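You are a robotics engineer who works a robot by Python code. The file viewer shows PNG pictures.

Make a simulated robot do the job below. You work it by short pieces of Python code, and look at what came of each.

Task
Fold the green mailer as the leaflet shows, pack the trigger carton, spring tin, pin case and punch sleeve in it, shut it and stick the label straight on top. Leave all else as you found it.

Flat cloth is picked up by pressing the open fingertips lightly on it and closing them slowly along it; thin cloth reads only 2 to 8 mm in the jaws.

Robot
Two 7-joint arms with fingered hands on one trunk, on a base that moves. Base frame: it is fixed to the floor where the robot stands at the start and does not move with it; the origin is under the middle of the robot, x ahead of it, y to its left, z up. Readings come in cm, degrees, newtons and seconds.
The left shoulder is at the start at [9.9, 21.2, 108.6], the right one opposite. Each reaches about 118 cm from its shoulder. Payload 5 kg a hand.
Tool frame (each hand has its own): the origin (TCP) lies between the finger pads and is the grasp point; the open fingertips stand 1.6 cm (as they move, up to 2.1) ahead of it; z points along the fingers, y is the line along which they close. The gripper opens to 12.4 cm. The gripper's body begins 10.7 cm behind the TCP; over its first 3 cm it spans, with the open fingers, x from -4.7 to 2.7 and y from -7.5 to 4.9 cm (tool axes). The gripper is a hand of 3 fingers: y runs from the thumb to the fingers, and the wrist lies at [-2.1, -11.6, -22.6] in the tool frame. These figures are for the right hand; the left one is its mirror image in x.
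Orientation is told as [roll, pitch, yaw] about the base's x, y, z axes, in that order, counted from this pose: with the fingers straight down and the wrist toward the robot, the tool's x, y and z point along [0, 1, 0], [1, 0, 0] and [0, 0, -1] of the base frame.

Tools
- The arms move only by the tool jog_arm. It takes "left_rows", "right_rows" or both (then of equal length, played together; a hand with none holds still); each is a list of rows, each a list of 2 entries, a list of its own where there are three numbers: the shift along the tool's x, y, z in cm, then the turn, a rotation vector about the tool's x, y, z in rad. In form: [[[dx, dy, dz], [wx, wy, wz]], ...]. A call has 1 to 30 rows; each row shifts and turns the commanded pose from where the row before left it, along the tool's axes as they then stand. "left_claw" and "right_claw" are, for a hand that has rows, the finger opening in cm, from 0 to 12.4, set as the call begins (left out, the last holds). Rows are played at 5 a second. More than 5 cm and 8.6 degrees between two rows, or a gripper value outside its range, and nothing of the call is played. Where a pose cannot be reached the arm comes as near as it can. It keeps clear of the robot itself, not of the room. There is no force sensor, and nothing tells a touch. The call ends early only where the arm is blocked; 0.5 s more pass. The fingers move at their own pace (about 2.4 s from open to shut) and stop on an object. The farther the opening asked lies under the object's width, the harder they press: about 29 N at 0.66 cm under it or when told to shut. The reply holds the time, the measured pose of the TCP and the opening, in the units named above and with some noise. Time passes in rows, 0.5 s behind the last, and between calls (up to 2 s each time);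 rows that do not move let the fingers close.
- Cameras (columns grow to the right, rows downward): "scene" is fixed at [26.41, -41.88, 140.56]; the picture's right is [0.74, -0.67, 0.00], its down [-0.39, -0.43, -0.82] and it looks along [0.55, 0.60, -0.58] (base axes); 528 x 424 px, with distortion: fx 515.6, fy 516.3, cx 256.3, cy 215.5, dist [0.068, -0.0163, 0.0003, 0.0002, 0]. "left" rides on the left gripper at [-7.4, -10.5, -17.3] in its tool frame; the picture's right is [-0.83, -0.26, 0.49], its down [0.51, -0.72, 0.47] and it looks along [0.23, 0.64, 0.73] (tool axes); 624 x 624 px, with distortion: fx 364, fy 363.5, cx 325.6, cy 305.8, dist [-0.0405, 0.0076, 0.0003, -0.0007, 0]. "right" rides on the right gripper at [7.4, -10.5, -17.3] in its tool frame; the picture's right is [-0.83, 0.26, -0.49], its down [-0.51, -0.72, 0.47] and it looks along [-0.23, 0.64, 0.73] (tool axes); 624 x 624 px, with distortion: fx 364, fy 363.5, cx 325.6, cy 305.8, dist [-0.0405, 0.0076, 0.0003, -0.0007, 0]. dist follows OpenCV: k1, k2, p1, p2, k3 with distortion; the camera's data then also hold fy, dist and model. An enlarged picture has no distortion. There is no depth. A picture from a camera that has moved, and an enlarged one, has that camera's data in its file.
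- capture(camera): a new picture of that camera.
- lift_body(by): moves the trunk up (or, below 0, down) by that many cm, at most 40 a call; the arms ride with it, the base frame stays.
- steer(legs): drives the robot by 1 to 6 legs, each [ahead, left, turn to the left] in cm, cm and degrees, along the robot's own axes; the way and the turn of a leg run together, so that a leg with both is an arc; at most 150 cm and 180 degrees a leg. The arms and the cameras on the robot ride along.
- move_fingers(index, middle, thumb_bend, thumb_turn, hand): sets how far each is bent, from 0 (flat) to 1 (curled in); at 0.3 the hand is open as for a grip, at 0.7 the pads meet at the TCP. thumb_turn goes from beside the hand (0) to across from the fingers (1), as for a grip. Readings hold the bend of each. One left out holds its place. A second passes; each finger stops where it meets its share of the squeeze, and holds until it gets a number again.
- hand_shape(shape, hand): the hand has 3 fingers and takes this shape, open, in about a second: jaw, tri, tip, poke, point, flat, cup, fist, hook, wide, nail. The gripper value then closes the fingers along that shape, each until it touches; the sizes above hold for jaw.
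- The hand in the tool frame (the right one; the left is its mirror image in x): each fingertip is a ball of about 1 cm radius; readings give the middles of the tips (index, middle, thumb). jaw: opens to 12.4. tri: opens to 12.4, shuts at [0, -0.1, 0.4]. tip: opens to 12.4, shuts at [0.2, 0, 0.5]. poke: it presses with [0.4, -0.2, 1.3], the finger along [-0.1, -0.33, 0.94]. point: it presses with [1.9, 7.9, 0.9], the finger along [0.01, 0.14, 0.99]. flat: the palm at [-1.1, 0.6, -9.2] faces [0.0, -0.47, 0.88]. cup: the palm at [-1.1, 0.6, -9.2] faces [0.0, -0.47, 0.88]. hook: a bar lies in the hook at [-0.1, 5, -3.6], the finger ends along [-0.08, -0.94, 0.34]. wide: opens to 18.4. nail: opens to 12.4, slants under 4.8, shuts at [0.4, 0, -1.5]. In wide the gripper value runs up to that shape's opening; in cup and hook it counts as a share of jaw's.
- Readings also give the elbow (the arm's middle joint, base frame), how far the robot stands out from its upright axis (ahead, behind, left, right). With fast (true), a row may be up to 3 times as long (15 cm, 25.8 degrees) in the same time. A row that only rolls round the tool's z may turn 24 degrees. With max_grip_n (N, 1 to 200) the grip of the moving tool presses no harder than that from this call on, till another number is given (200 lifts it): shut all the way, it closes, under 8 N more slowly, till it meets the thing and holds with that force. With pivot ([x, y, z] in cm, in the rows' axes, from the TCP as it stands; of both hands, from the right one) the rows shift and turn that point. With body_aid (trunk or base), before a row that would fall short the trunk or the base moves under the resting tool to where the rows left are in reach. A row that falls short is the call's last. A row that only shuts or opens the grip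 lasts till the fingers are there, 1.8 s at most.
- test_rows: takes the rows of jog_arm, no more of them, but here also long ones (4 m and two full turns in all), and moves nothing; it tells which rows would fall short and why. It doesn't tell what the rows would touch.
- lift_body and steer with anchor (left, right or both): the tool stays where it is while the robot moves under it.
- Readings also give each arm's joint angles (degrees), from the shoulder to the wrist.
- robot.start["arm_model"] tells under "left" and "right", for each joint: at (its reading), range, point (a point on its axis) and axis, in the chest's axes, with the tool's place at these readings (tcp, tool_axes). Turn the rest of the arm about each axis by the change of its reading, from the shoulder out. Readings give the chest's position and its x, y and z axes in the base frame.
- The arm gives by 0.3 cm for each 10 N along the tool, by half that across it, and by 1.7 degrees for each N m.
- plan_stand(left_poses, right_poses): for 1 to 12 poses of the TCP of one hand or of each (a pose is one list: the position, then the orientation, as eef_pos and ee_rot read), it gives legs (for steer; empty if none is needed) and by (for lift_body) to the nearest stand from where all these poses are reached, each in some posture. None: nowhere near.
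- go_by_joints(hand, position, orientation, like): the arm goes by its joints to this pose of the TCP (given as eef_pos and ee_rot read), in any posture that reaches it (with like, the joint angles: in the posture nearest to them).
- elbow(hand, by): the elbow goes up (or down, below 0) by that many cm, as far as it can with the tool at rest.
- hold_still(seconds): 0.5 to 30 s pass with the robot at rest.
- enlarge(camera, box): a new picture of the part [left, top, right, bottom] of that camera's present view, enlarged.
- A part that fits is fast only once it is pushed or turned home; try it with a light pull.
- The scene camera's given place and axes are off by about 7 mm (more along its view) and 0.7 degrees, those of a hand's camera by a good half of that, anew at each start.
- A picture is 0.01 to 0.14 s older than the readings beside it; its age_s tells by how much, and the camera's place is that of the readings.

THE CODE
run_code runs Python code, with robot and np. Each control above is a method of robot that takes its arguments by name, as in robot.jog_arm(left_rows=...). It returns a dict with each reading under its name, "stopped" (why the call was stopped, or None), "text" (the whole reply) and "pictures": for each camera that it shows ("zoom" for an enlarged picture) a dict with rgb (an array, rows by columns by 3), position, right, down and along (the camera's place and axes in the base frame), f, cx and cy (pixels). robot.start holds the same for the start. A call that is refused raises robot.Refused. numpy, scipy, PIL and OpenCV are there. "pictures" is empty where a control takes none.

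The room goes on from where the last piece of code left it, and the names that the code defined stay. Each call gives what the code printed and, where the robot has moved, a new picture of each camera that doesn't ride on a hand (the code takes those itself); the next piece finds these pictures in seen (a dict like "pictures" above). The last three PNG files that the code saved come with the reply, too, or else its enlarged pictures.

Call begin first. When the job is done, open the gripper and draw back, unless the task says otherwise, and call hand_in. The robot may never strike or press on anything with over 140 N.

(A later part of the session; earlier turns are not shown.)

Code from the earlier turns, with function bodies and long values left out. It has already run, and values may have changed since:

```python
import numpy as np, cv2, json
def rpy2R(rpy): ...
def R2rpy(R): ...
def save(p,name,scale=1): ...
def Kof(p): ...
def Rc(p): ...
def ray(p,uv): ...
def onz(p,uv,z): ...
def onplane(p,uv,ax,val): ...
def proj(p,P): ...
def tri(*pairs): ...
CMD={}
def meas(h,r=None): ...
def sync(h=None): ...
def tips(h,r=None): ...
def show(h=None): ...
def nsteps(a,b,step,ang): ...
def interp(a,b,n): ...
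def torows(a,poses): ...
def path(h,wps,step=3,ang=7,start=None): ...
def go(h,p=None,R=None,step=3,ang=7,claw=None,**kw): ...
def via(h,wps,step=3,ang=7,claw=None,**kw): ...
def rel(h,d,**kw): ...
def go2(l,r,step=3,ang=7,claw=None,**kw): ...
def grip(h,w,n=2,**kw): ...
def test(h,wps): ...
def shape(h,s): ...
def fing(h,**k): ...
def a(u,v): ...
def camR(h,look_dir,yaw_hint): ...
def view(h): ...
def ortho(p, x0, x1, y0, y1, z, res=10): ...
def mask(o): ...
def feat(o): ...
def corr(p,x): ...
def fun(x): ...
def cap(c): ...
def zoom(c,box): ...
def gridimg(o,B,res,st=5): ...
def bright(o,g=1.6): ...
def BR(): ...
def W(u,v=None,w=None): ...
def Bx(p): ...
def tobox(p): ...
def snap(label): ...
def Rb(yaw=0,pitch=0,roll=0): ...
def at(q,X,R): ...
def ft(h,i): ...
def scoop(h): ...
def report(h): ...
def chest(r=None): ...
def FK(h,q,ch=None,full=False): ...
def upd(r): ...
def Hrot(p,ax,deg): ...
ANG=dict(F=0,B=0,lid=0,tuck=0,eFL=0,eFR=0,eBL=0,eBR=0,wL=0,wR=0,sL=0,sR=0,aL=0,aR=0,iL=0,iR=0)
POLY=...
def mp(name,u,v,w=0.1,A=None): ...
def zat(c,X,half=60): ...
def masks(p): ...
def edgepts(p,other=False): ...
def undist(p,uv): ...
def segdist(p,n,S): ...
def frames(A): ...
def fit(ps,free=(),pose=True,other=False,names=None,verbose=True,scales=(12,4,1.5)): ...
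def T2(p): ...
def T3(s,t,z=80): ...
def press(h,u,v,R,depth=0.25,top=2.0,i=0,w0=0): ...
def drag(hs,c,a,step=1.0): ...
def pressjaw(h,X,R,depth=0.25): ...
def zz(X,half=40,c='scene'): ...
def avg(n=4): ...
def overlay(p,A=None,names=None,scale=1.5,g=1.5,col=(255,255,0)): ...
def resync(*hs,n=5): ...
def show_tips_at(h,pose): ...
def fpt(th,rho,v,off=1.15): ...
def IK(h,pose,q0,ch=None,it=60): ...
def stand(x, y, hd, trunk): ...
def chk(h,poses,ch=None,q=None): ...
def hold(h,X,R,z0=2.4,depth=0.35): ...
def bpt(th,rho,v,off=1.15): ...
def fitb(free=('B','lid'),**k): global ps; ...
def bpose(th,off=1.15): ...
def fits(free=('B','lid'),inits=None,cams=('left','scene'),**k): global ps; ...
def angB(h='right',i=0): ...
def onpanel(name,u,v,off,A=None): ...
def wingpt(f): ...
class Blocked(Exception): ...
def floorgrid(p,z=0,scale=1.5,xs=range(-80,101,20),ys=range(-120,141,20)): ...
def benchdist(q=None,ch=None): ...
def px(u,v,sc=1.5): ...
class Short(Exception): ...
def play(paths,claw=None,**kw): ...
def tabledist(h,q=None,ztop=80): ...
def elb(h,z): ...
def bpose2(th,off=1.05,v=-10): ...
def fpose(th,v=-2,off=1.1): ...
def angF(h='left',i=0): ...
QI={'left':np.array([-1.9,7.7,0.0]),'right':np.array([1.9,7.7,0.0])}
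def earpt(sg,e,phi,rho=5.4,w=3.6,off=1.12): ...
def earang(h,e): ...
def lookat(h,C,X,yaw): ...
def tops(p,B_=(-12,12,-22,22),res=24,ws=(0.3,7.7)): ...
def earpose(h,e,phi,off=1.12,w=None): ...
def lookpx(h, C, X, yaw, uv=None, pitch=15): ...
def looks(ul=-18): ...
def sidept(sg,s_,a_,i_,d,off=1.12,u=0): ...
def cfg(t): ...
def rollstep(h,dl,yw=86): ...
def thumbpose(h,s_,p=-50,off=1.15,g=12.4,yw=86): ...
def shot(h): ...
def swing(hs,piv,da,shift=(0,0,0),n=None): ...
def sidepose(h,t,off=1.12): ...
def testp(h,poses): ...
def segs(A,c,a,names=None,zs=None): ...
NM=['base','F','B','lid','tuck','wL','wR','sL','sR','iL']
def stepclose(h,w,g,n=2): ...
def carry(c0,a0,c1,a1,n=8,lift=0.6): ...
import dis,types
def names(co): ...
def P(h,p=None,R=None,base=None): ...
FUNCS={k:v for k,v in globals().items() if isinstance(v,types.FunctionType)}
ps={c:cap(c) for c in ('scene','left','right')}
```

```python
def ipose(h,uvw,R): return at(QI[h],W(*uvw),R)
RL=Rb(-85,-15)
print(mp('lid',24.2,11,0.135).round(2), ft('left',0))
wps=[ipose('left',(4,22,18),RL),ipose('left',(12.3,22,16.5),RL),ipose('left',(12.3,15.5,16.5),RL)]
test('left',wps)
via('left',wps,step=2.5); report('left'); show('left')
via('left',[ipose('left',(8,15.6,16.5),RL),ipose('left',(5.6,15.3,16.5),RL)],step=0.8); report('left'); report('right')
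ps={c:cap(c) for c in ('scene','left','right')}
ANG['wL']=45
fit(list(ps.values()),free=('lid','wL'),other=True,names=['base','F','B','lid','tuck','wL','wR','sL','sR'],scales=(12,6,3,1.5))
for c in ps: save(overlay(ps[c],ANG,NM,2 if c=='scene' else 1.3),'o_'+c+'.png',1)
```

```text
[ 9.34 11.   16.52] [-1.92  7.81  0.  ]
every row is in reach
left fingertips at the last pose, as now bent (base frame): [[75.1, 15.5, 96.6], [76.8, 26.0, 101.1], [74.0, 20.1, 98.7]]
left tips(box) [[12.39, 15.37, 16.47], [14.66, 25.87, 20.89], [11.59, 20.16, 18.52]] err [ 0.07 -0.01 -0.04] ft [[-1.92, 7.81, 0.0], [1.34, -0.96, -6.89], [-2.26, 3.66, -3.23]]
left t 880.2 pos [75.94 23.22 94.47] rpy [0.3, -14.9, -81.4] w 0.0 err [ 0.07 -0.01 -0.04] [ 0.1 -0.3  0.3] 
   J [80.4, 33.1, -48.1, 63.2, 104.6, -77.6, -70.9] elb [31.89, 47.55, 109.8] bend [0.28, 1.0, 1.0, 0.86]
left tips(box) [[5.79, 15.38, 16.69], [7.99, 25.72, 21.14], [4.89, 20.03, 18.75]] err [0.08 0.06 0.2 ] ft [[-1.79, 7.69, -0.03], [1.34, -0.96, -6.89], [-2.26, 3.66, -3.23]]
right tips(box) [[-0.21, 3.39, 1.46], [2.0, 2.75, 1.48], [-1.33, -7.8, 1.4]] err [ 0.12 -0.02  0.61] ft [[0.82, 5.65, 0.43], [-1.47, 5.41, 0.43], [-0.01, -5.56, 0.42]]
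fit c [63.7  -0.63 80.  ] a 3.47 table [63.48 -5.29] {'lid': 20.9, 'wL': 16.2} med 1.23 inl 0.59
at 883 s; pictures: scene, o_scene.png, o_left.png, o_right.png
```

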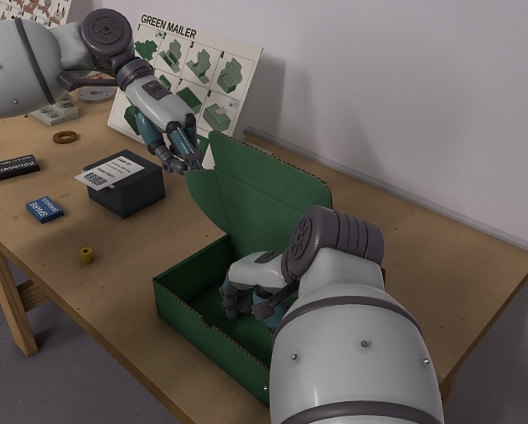

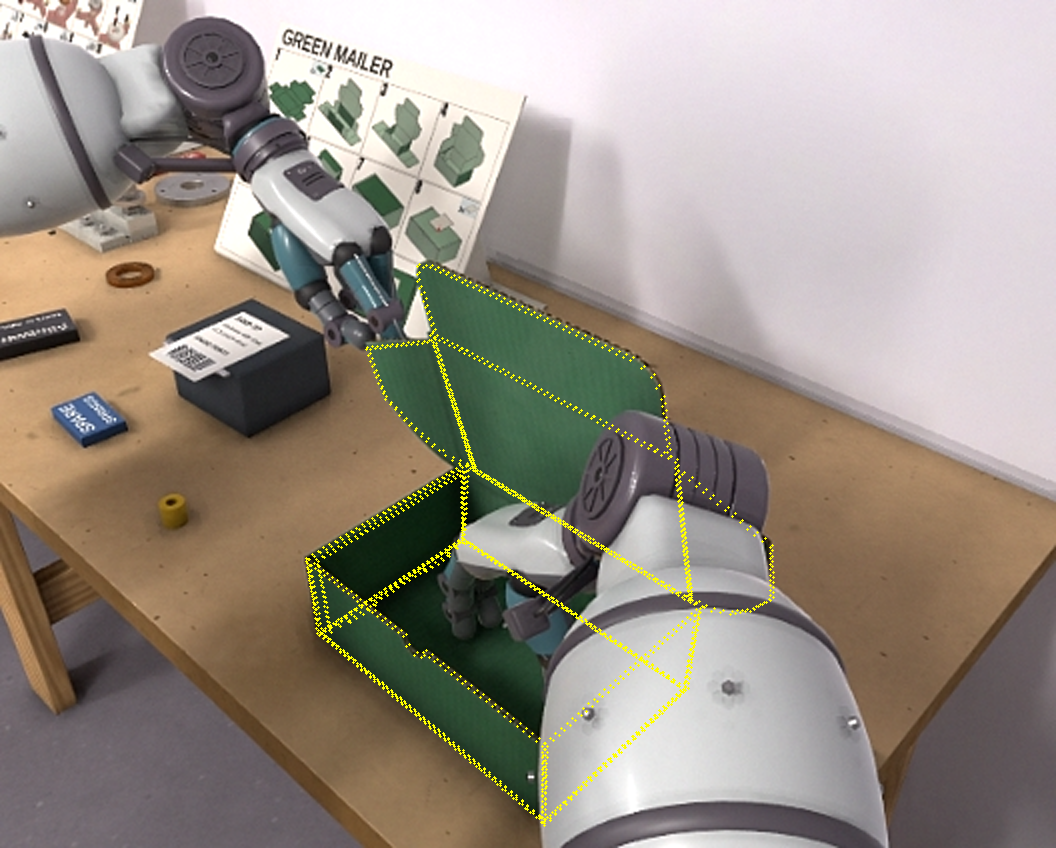

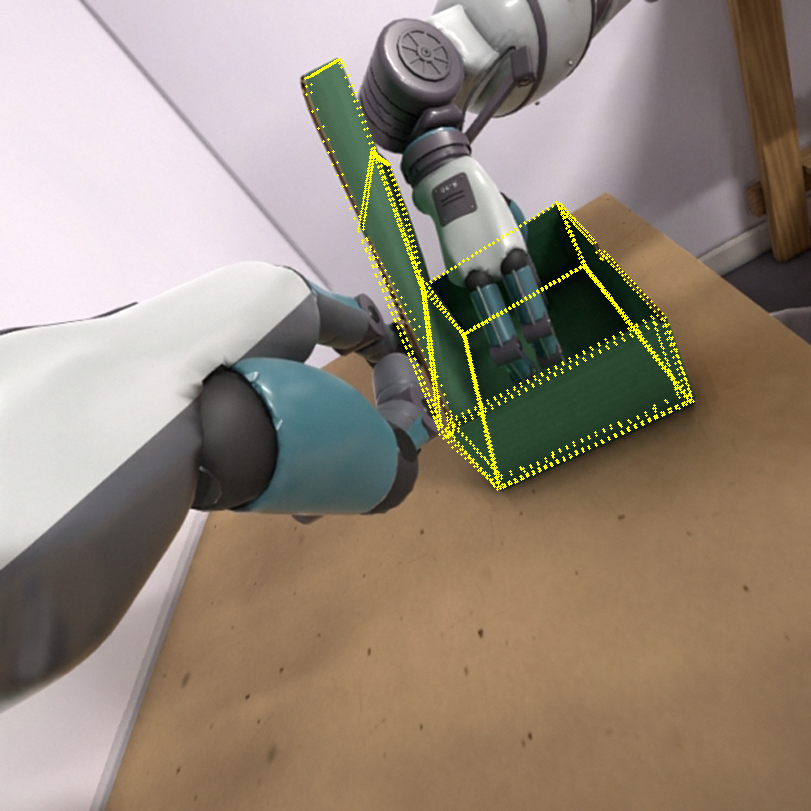

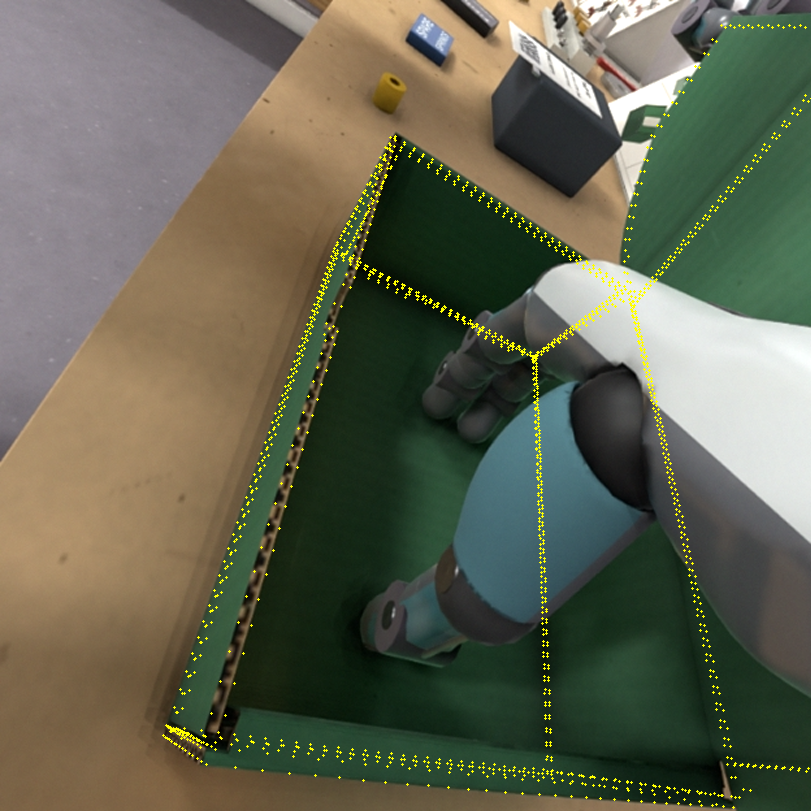

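```python
def wingfit(name,inits,cams=('scene','left','right'),free=('lid',),names_=None,sv=True):
    global ps
    ps={c:cap(c) for c in cams}
    ANG.update(inits)
    fit(list(ps.values()),free=tuple(free)+(name,),other=True,names=names_ or ['base','F','B','lid','tuck','wL','wR','sL','sR'],scales=(12,6,3,1.5))
    if sv:
        for c in ps: save(overlay(ps[c],ANG,NM,2 if c=='scene' else 1.3),'o_'+c+'.png',1)
via('left',[ipose('left',(3.7,15.1,16.3),RL),ipose('left',(3.3,14.0,16.3),RL)],step=0.6); report('left'); report('right')
wingfit('wL',{'wL':60,'lid':16})
```

```text
left tips(box) [[3.62, 14.45, 16.46], [5.79, 24.73, 20.89], [2.71, 19.01, 18.54]] err [0.15 0.34 0.17] ft [[-1.78, 7.58, -0.01], [1.34, -0.96, -6.89], [-2.26, 3.66, -3.23]]
right tips(box) [[-0.38, 3.35, 1.5], [1.81, 2.82, 1.45], [-1.45, -8.05, 1.49]] err [-0.04 -0.1   0.63] ft [[0.82, 5.65, 0.43], [-1.43, 5.51, 0.49], [-0.1, -5.76, 0.34]]
fit c [63.27 -0.84 80.  ] a 6.11 table [63.04 -5.47] {'lid': 24.9, 'wL': 36.1} med 1.33 inl 0.58
at 885 s; pictures: scene, o_scene.png, o_left.png, o_right.png
```

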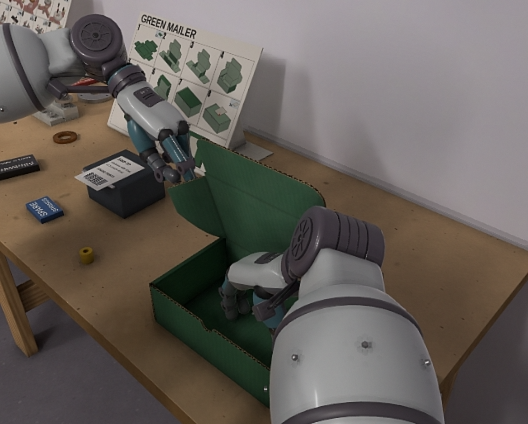

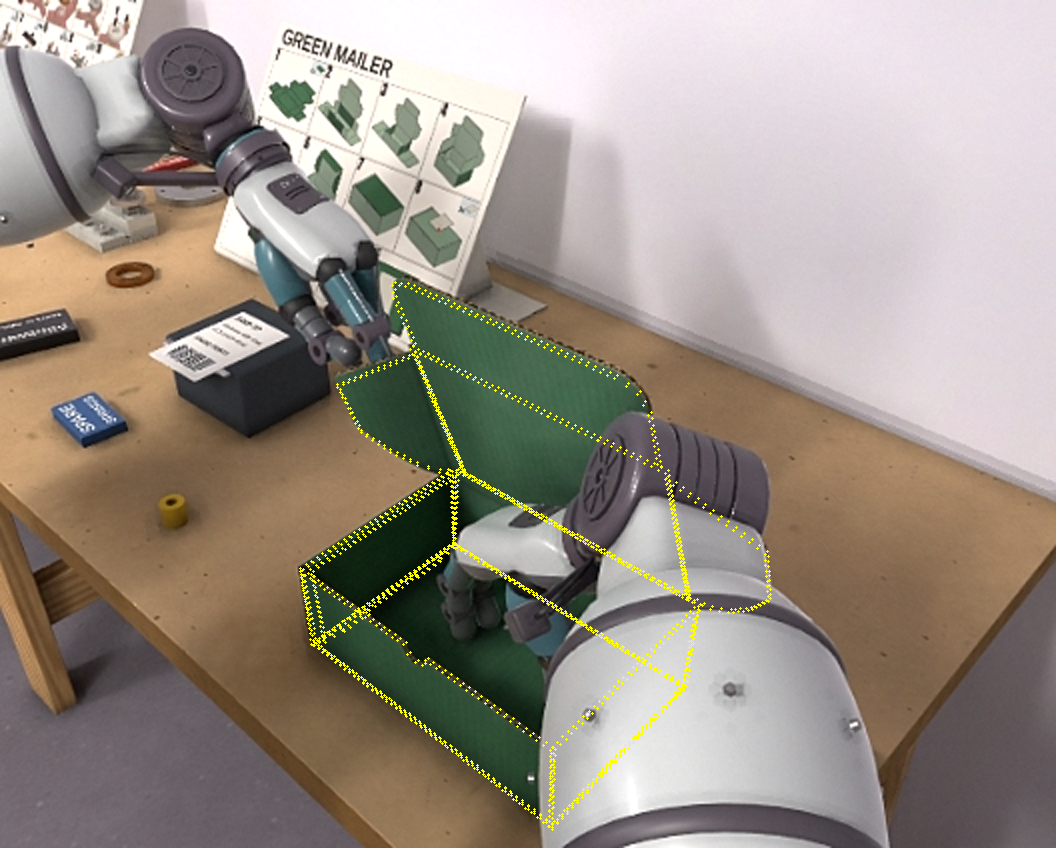

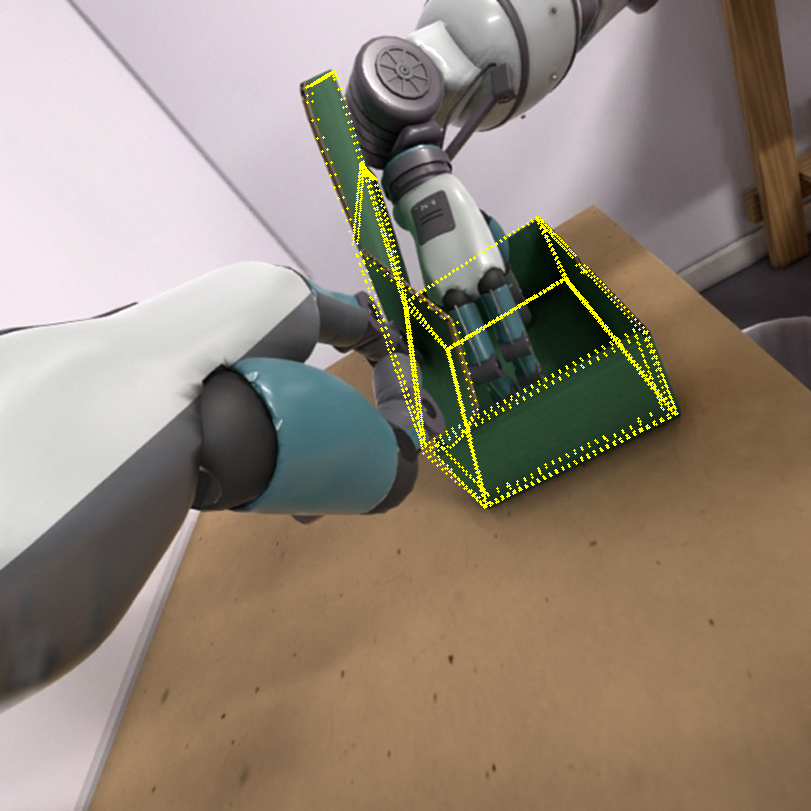

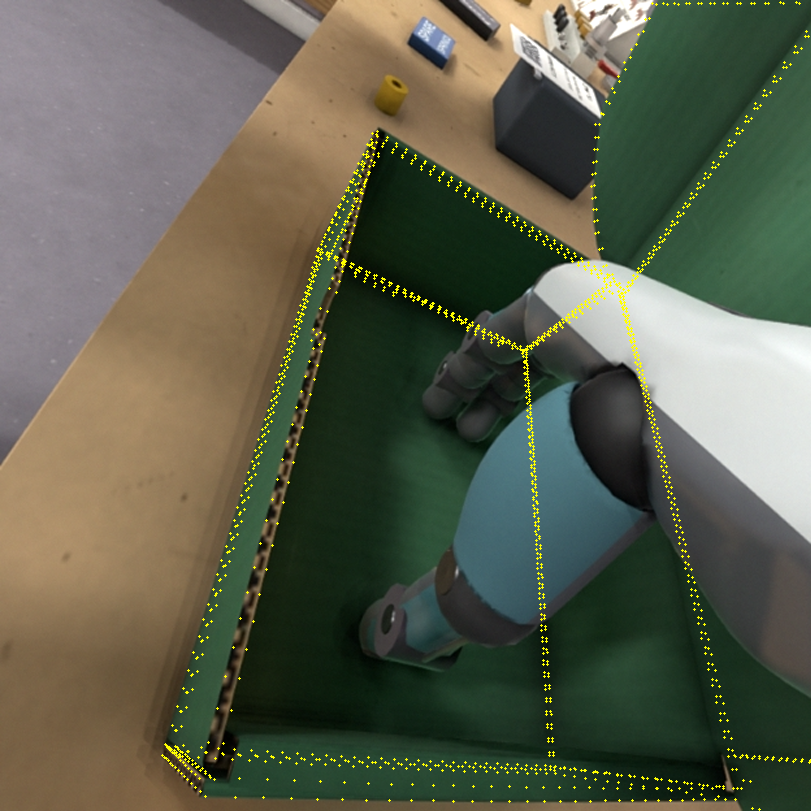

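```python
def wpt(name,ub,r,lid,phi,off=1.0):
    A=dict(ANG); A['lid']=lid; A[name]=phi
    s=1 if name=='wL' else -1
    return np.array(mp(name,ub,s*(11+r),-off,A))
print(wpt('wL',24.2,3.3,24.9,36.1).round(2), wpt('wL',24.2,3.3,24.9,36.1,0).round(2)); report('left')
for lid_,ph in ((24,36),(20,45),(14,57),(8,70),(4,85),(3,100),(3,112)): print(lid_,ph,wpt('wL',23.4,5.8,lid_,ph).round(2))
```

```text
[ 4.68 14.34 15.74] [ 3.92 13.75 15.47]
left tips(box) [[4.73, 14.44, 16.46], [7.37, 24.61, 20.89], [4.03, 19.04, 18.54]] err [0.15 0.34 0.17] ft [[-1.78, 7.58, -0.01], [1.34, -0.96, -6.89], [-2.26, 3.66, -3.23]]
24 36 [ 3.67 16.37 14.57]
20 45 [ 3.36 15.91 14.69]
14 57 [ 3.15 15.12 15.05]
8 70 [ 3.11 14.06 15.54]
4 85 [ 3.03 12.65 15.91]
3 100 [ 2.94 11.13 16.01]
3 112 [ 3.04  9.89 16.01]
at 885 s; pictures: none, as the robot has not moved
```

```python
RL=Rb(-85,-10)
wps=[ipose('left',(5.0,15.6,15.5),RL),ipose('left',(4.4,16.7,14.8),RL)]
wps+=[ipose('left',wpt('wL',23.4,5.8,l_,p_),RL) for l_,p_ in ((24,36),(20,45),(14,57),(8,70))]
via('left',wps,step=0.5); report('left'); report('right')
wingfit('wL',{'wL':65,'lid':14})
```

```text
left tips(box) [[3.08, 14.3, 15.56], [5.41, 24.22, 20.89], [2.29, 18.77, 18.03]] err [-0.08  0.24  0.05] ft [[-1.87, 7.71, -0.04], [1.34, -0.96, -6.89], [-2.26, 3.66, -3.23]]
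right tips(box) [[0.21, 3.52, 1.5], [2.38, 2.9, 1.45], [-1.36, -7.82, 1.49]] err [-0.04 -0.11  0.63] ft [[0.82, 5.65, 0.43], [-1.43, 5.51, 0.49], [-0.1, -5.76, 0.34]]
fit c [63.27 -0.84 80.  ] a 6.15 table [63.04 -5.47] {'lid': 13.4, 'wL': 71.4} med 1.54 inl 0.56
at 888 s; pictures: scene, o_scene.png, o_left.png, o_right.png
```

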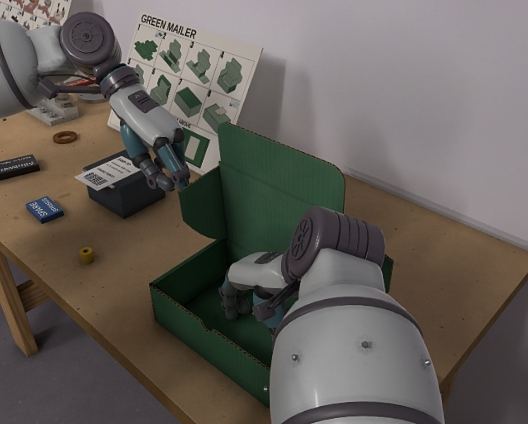

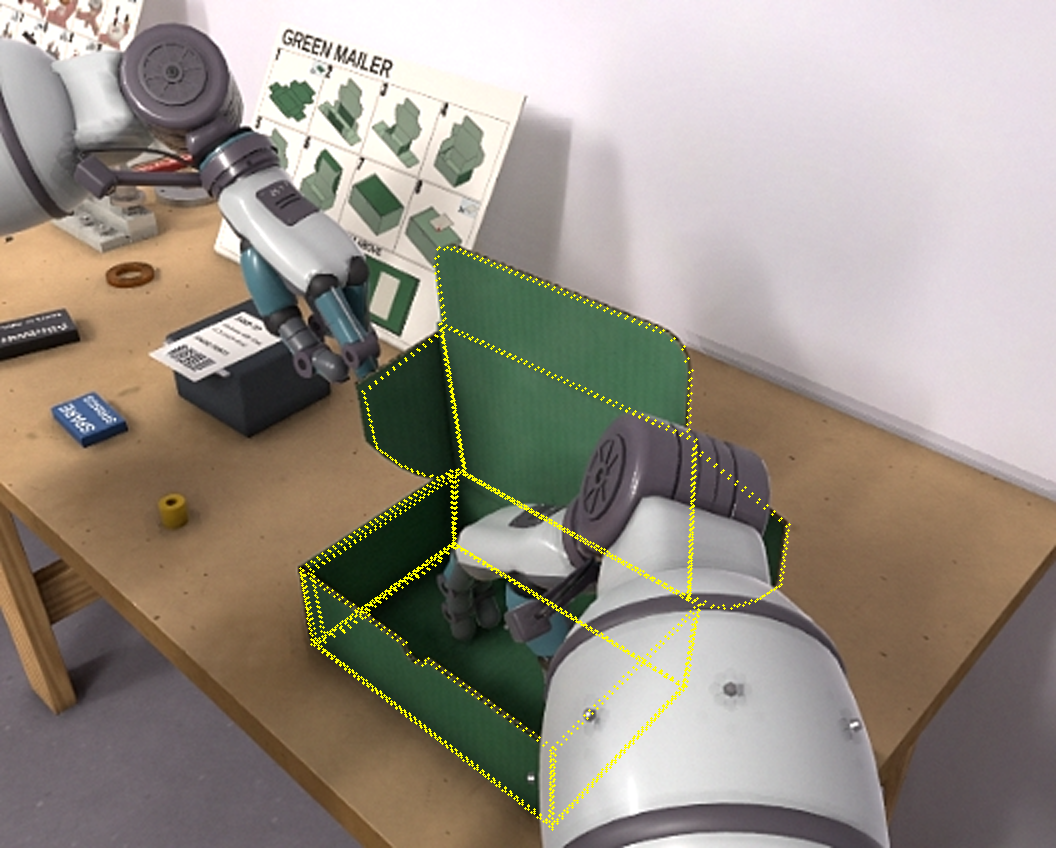

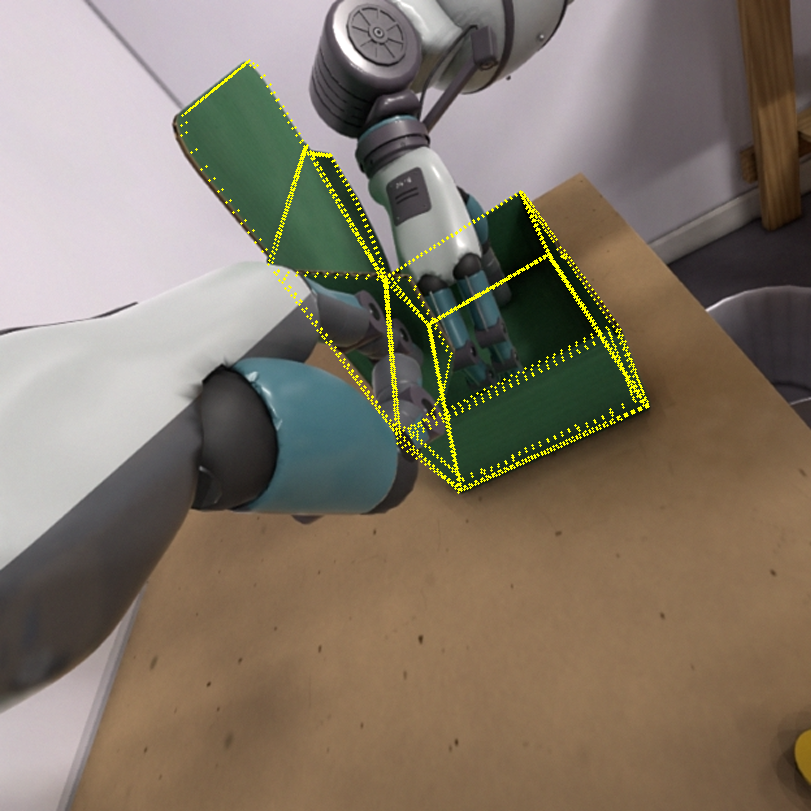

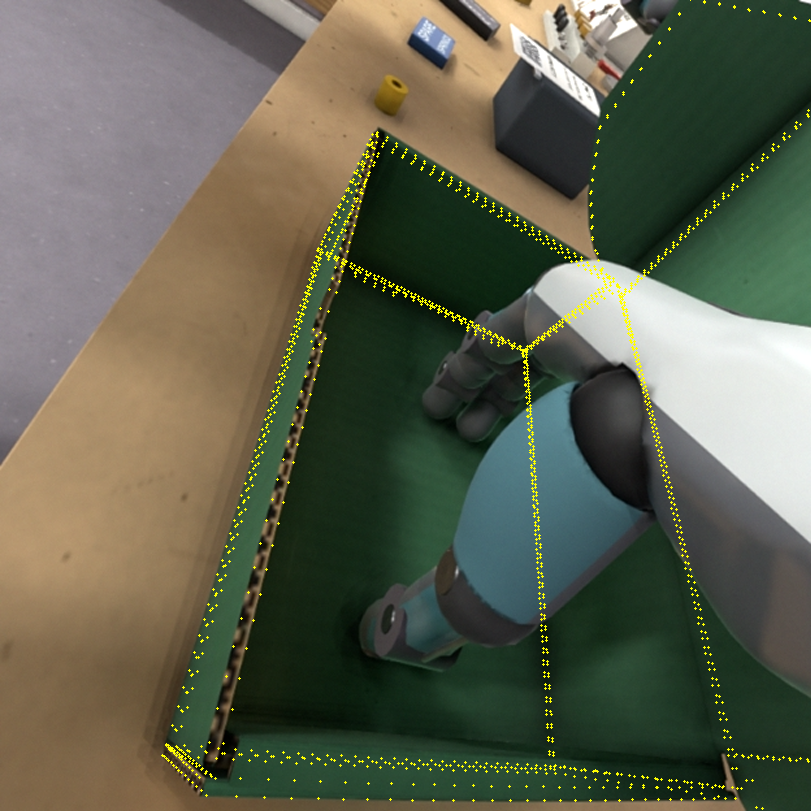

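```python
wps=[ipose('left',wpt('wL',23.4,5.6,l_,p_),RL) for l_,p_ in ((9,80),(6,92),(5,103),(5,115))]
via('left',wps,step=0.5); report('left'); report('right')
wingfit('wL',{'wL':110,'lid':5},sv=False)
save(overlay(ps['right'],ANG,NM,1.3),'a.png',1)
via('left',[ipose('left',(3.0,14,16),RL),ipose('left',(1.0,19,17),RL)],step=1)
wingfit('wL',{'wL':75,'lid':5},sv=False)
save(overlay(ps['right'],ANG,NM,1.3),'b.png',1);save(overlay(ps['scene'],ANG,NM,2),'c.png',1)
```

```text
left tips(box) [[3.0, 9.53, 15.98], [5.41, 19.52, 21.17], [2.27, 14.06, 18.32]] err [ 0.04 -0.08  0.05] ft [[-1.93, 7.78, -0.16], [1.34, -0.96, -6.89], [-2.26, 3.66, -3.23]]
right tips(box) [[0.26, 3.49, 1.45], [2.5, 2.81, 1.5], [-1.36, -7.84, 1.49]] err [-0.01 -0.13  0.61] ft [[0.82, 5.65, 0.43], [-1.52, 5.48, 0.4], [-0.1, -5.76, 0.34]]
fit c [63.39 -0.83 80.  ] a 5.99 table [63.15 -5.47] {'lid': 10.9, 'wL': 121.1} med 1.56 inl 0.53
fit c [63.38 -0.83 80.  ] a 5.95 table [63.15 -5.47] {'lid': 9.0, 'wL': 67.8} med 1.68 inl 0.53
at 894 s; pictures: scene, a.png, b.png, c.png
```

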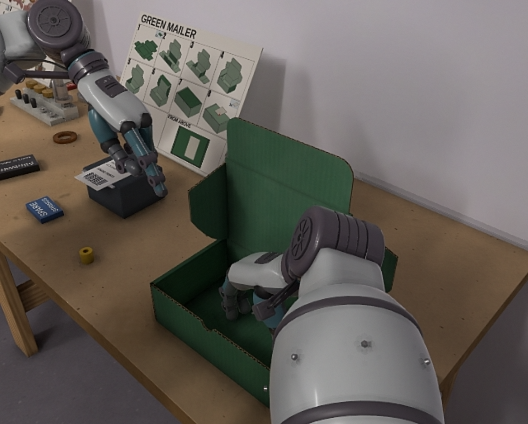

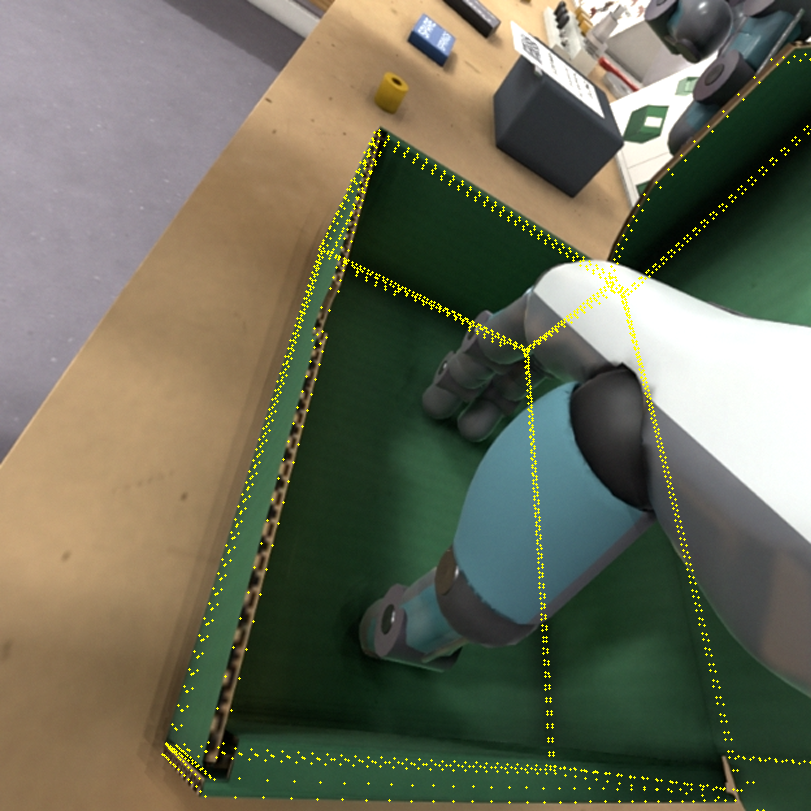

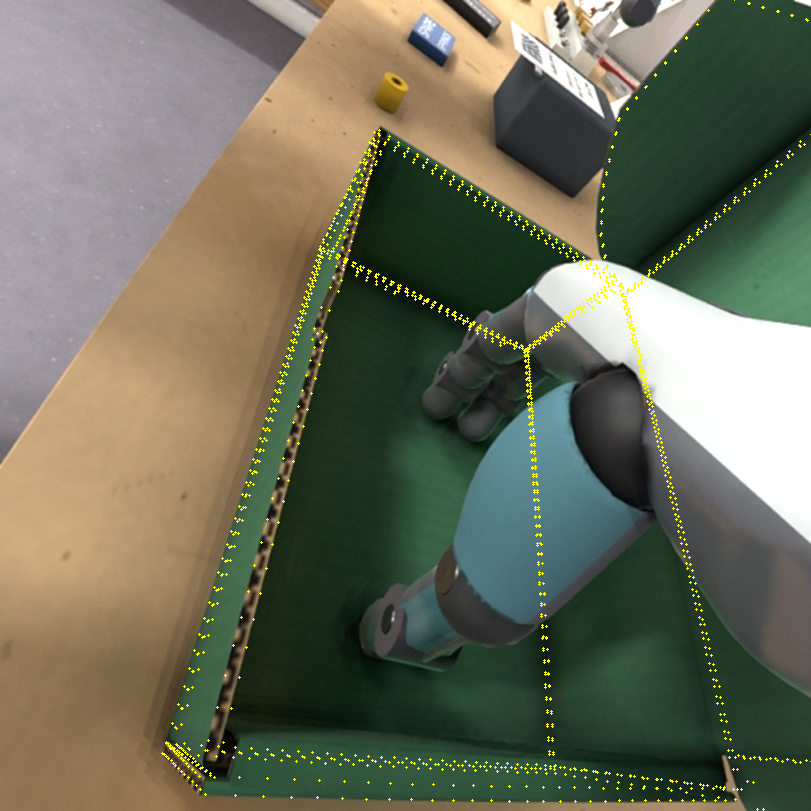

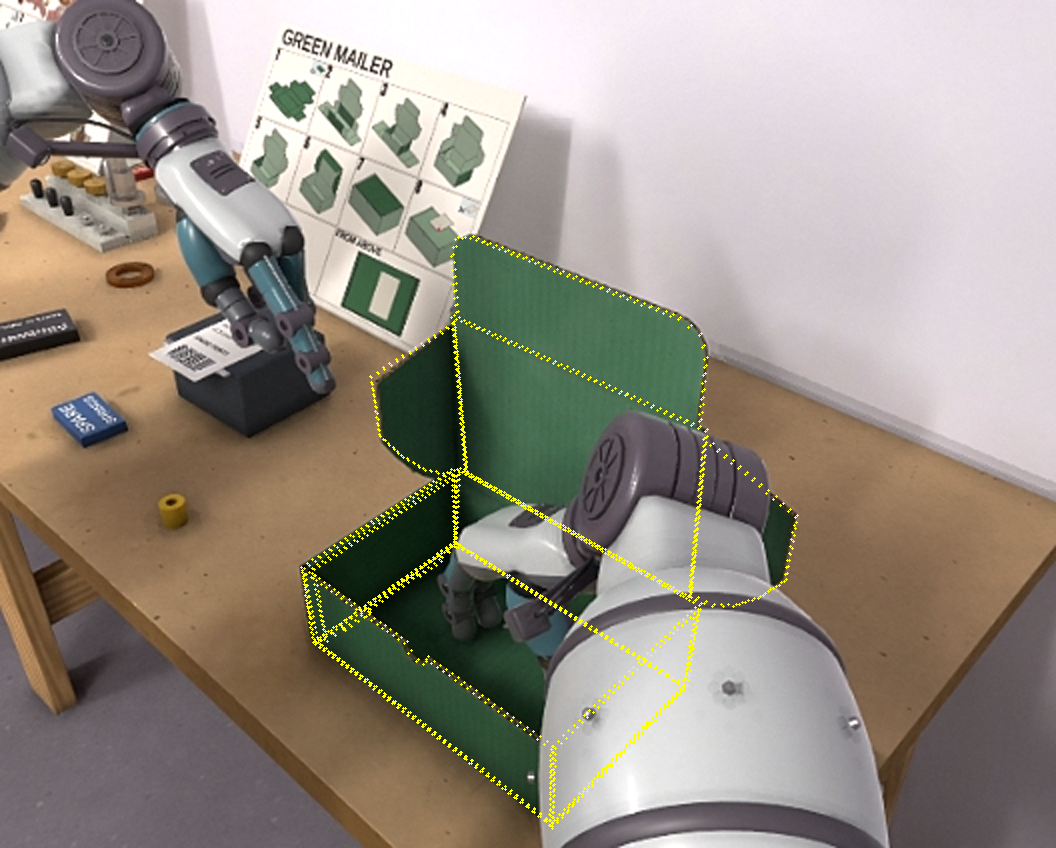

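```python
go('right',W(-0.5,-2.3,3),Rb(78,0),step=1)
go('right',W(-1.5,-2.3,13),Rb(78,0),step=3)
go2((W(-8,20,18),Rb(-60,-5)),(W(-3,-22,17),Rb(80,-10)),step=3)
shape('right','point'); shape('left','jaw'); grip('left',9.5,4)
go('left',W(-2,2,15),Rb(-45,0),step=3)
wingfit('wL',{'wR':2},free=('lid','wR','tuck'))
report('left')
```

```text
fit c [63.36 -0.72 80.  ] a 5.71 table [63.14 -5.36] {'lid': 10.4, 'wR': 2.6, 'tuck': -4.6, 'wL': 80.1} med 0.79 inl 0.64
left tips(box) [[1.57, -2.81, 14.39], [3.16, -1.21, 14.42], [-6.0, 5.85, 14.44]] err [ 0.12 -0.11 -0.11] ft [[-0.8, 5.67, 0.51], [1.46, 5.67, 0.5], [-0.01, -5.8, 0.43]]
at 905 s; pictures: scene, o_scene.png, o_left.png, o_right.png
```

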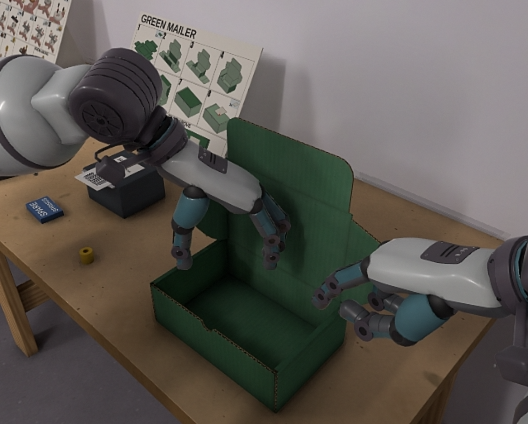

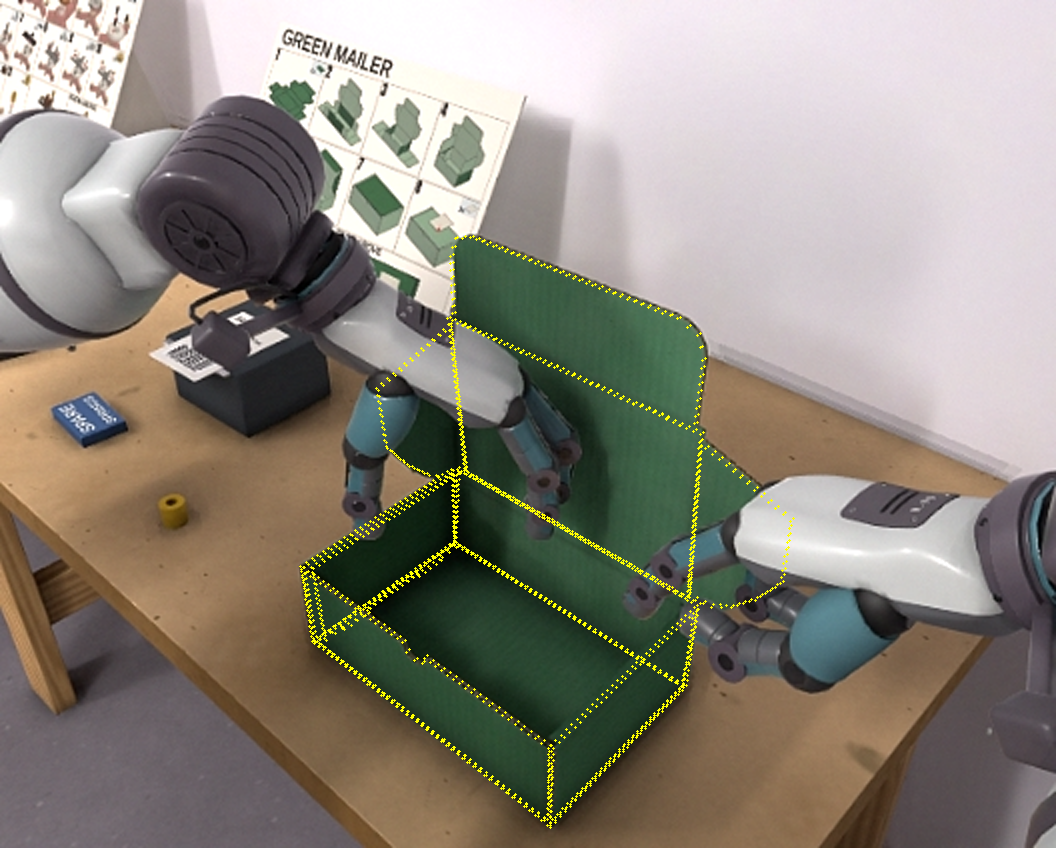

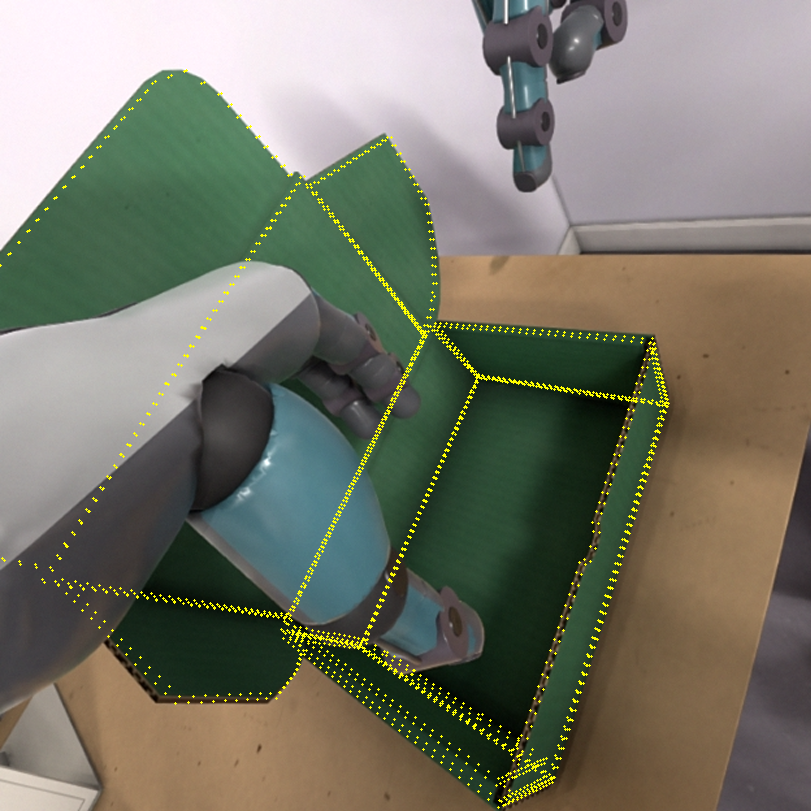

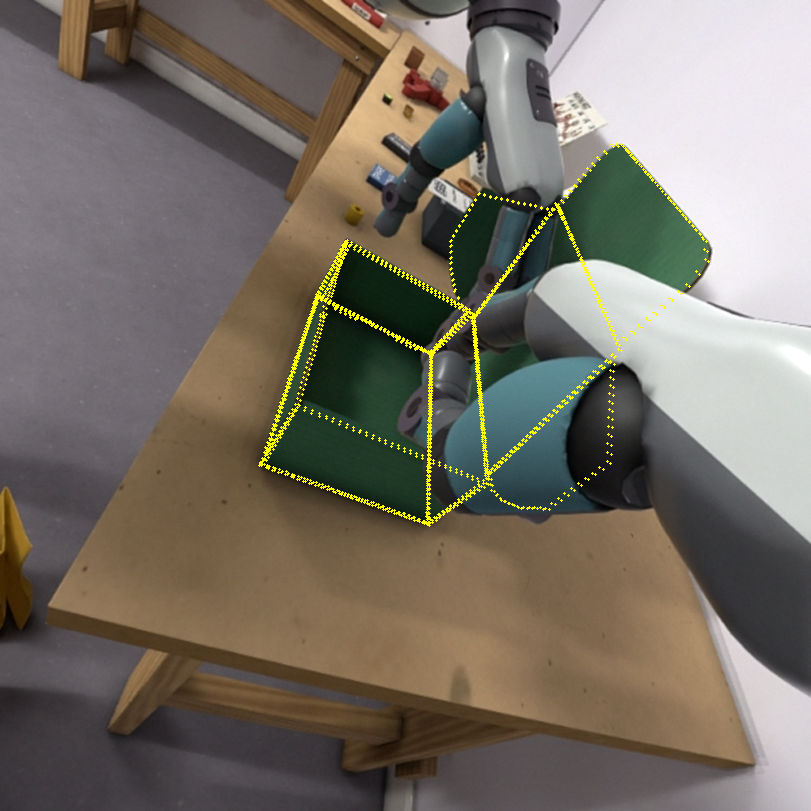

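```python
Rh=Rb(-45,0)
via('left',[(W(-0.6,1.0,8),Rh),(W(-0.4,1.0,2.6),Rh)],step=2)
for w_ in (1.6,1.15):
    go('left',W(-0.4,1.0,w_),Rh); 
report('left')
RR=Rb(85,-10)
st=wpt('wR',23.4,5.6,10,2,off=2.8); print(st)
wps=[ipose('right',(4,-22,17),RR),ipose('right',(st[0],-22,16),RR),ipose('right',st,RR)]
test('right',wps)
via('right',wps,step=2.5); show('right')
wps=[ipose('right',wpt('wR',23.4,5.8,l_,p_),RR) for l_,p_ in ((10,2),(18,13),(23,25),(23,37),(19,48))]
via('right',wps,step=0.6); report('right'); report('left')
wingfit('wR',{'wR':45,'lid':20})
```

```text
left tips(box) [[3.09, -3.57, 1.36], [4.69, -1.82, 1.46], [-4.59, 5.15, 1.47]] err [0.04 0.01 0.67] ft [[-0.8, 5.67, 0.51], [1.57, 5.57, 0.43], [-0.05, -5.93, 0.29]]
[ 10.63 -16.7   15.96]
every row is in reach
right fingertips at the last pose, as now bent (base frame): [[75.8, -16.4, 96.0], [79.1, -26.0, 101.3], [75.3, -20.9, 98.5]]
right t 911.5 pos [ 77.64 -24.12  94.58] rpy [-0.1, -10.0, 90.7] w 0.0 err [ 0.04 -0.28 -0.04] [ 0.  -0.1 -0. ] 
   J [75.5, 37.8, -35.8, 63.2, 96.8, -88.3, -73.9] elb [37.03, -46.6, 108.75] bend [0.28, 1.0, 0.99, 0.86]
right tips(box) [[3.31, -16.04, 14.7], [5.81, -25.86, 20.1], [2.57, -20.38, 17.31]] err [ 0.15 -0.23  0.05] ft [[1.96, 7.62, 0.02], [-1.42, -0.87, -6.92], [2.3, 3.74, -3.3]]
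left tips(box) [[3.06, -3.54, 1.39], [4.78, -1.93, 1.41], [-4.59, 5.11, 1.48]] err [-0.    0.03  0.69] ft [[-0.8, 5.67, 0.51], [1.56, 5.75, 0.52], [-0.07, -5.85, 0.29]]
fit c [63.34 -0.91 80.  ] a 5.74 table [63.11 -5.54] {'lid': 21.9, 'wR': 53.1} med 1.17 inl 0.57
at 915 s; pictures: scene, o_scene.png, o_left.png, o_right.png
```

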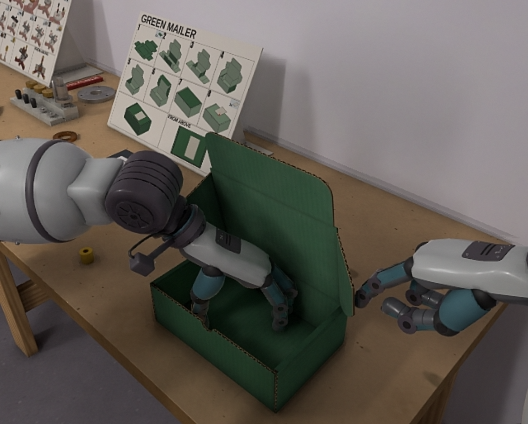

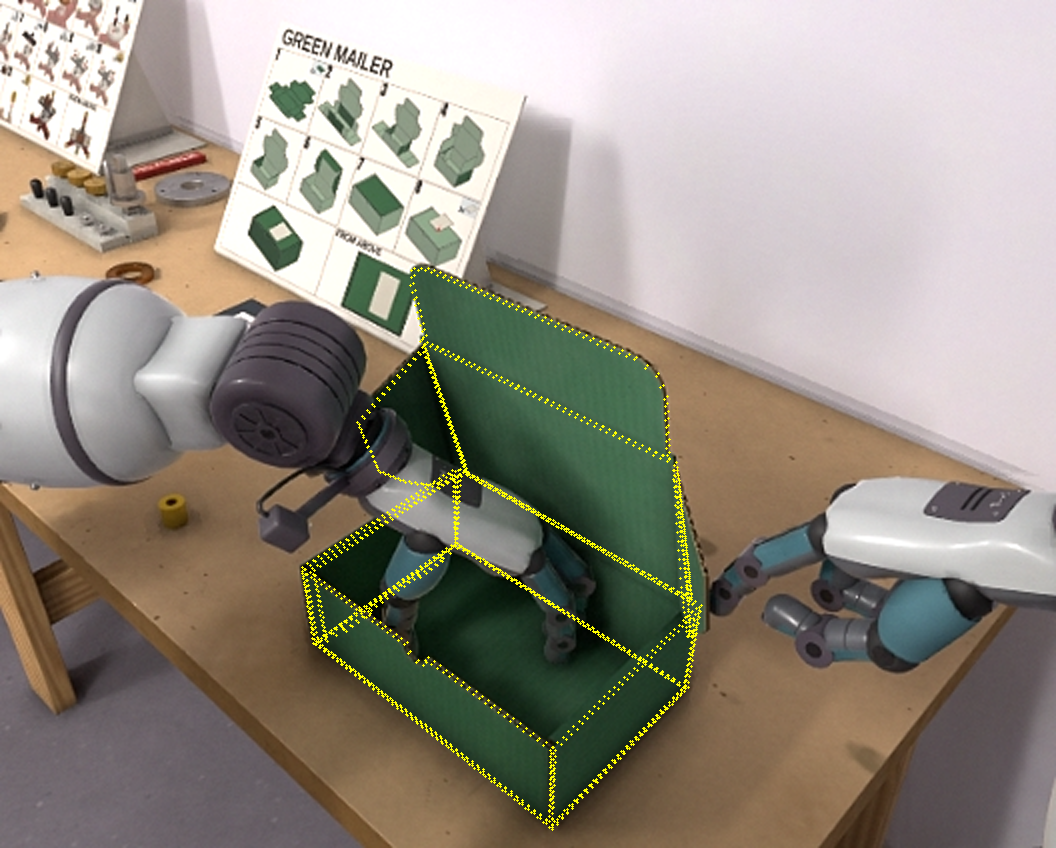

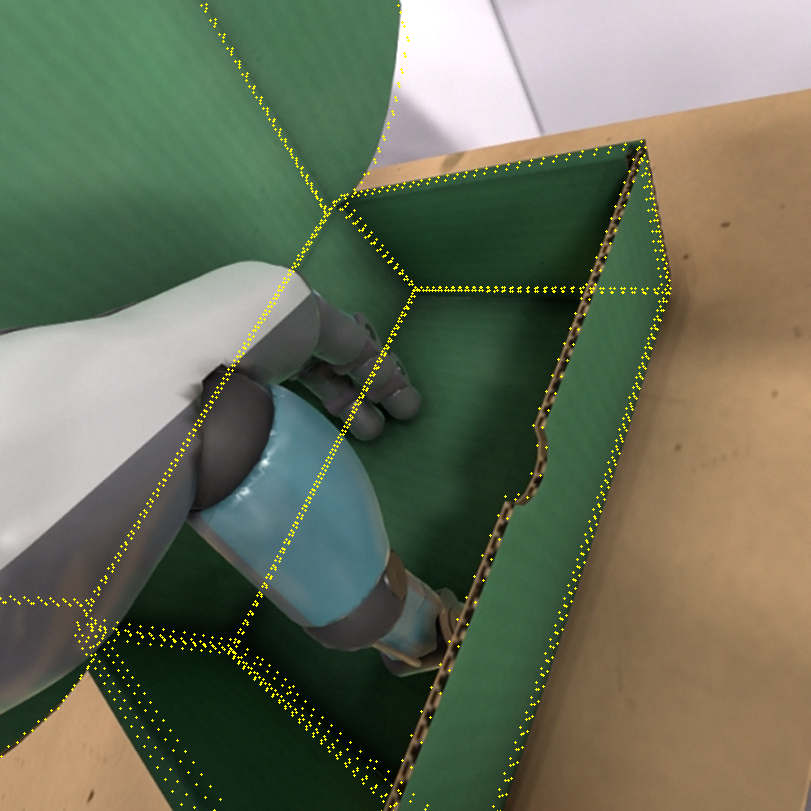

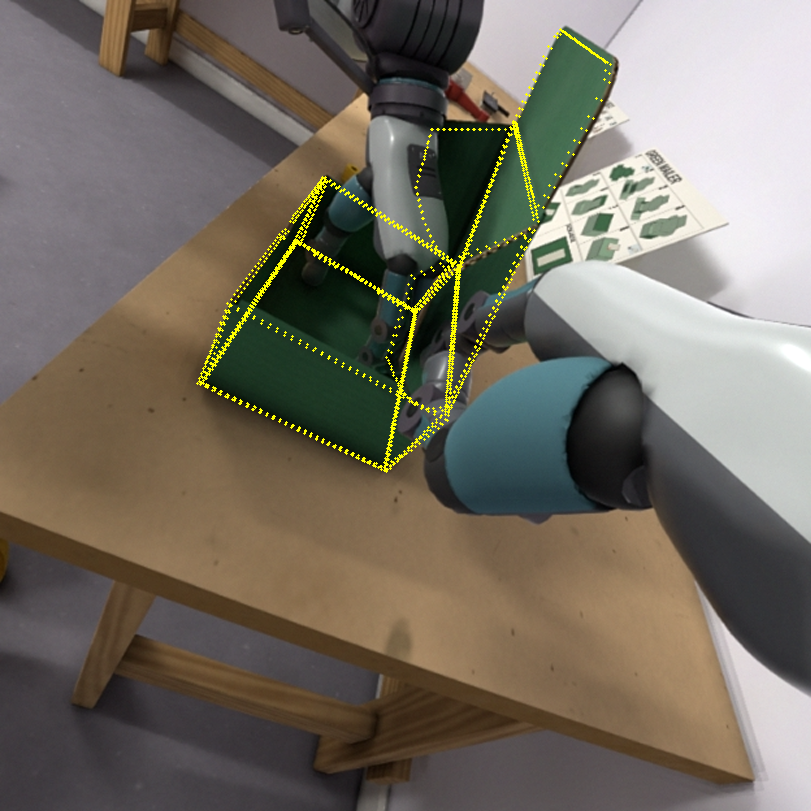

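```python
wps=[ipose('right',wpt('wR',23.4,5.7,l_,p_),RR) for l_,p_ in ((15,58),(11,70),(9,80),(7,92),(6,103),(6,114))]
via('right',wps,step=0.5); report('right'); report('left')
wingfit('wR',{'wR':112,'lid':9},sv=False)
save(overlay(ps['scene'],ANG,NM,2),'a.png',1)
via('right',[ipose('right',(3.0,-14,16),RR),ipose('right',(1.0,-19,18),RR)],step=1)
wingfit('wR',{'wR':75,'lid':8},free=('lid','wL','tuck'),sv=False)
save(overlay(ps['right'],ANG,NM,1.3),'b.png',1);save(overlay(ps['scene'],ANG,NM,2),'c.png',1)
```

```text
right tips(box) [[2.82, -9.92, 15.79], [5.36, -19.78, 21.13], [2.11, -14.31, 18.35]] err [ 0.17 -0.15  0.08] ft [[1.97, 7.67, -0.01], [-1.42, -0.87, -6.92], [2.3, 3.74, -3.3]]
left tips(box) [[3.1, -3.38, 1.4], [4.83, -1.76, 1.42], [-4.41, 5.25, 1.54]] err [0.01 0.02 0.7 ] ft [[-0.8, 5.67, 0.51], [1.56, 5.75, 0.52], [0.0, -5.74, 0.24]]
fit c [63.3  -0.81 80.  ] a 5.82 table [63.07 -5.44] {'lid': 12.2, 'wR': 119.8} med 1.27 inl 0.57
fit c [63.32 -0.85 80.  ] a 5.75 table [63.08 -5.49] {'lid': 11.8, 'wL': 61.4, 'tuck': -10.0, 'wR': 78.9} med 1.10 inl 0.61
at 922 s; pictures: scene, a.png, b.png, c.png
```

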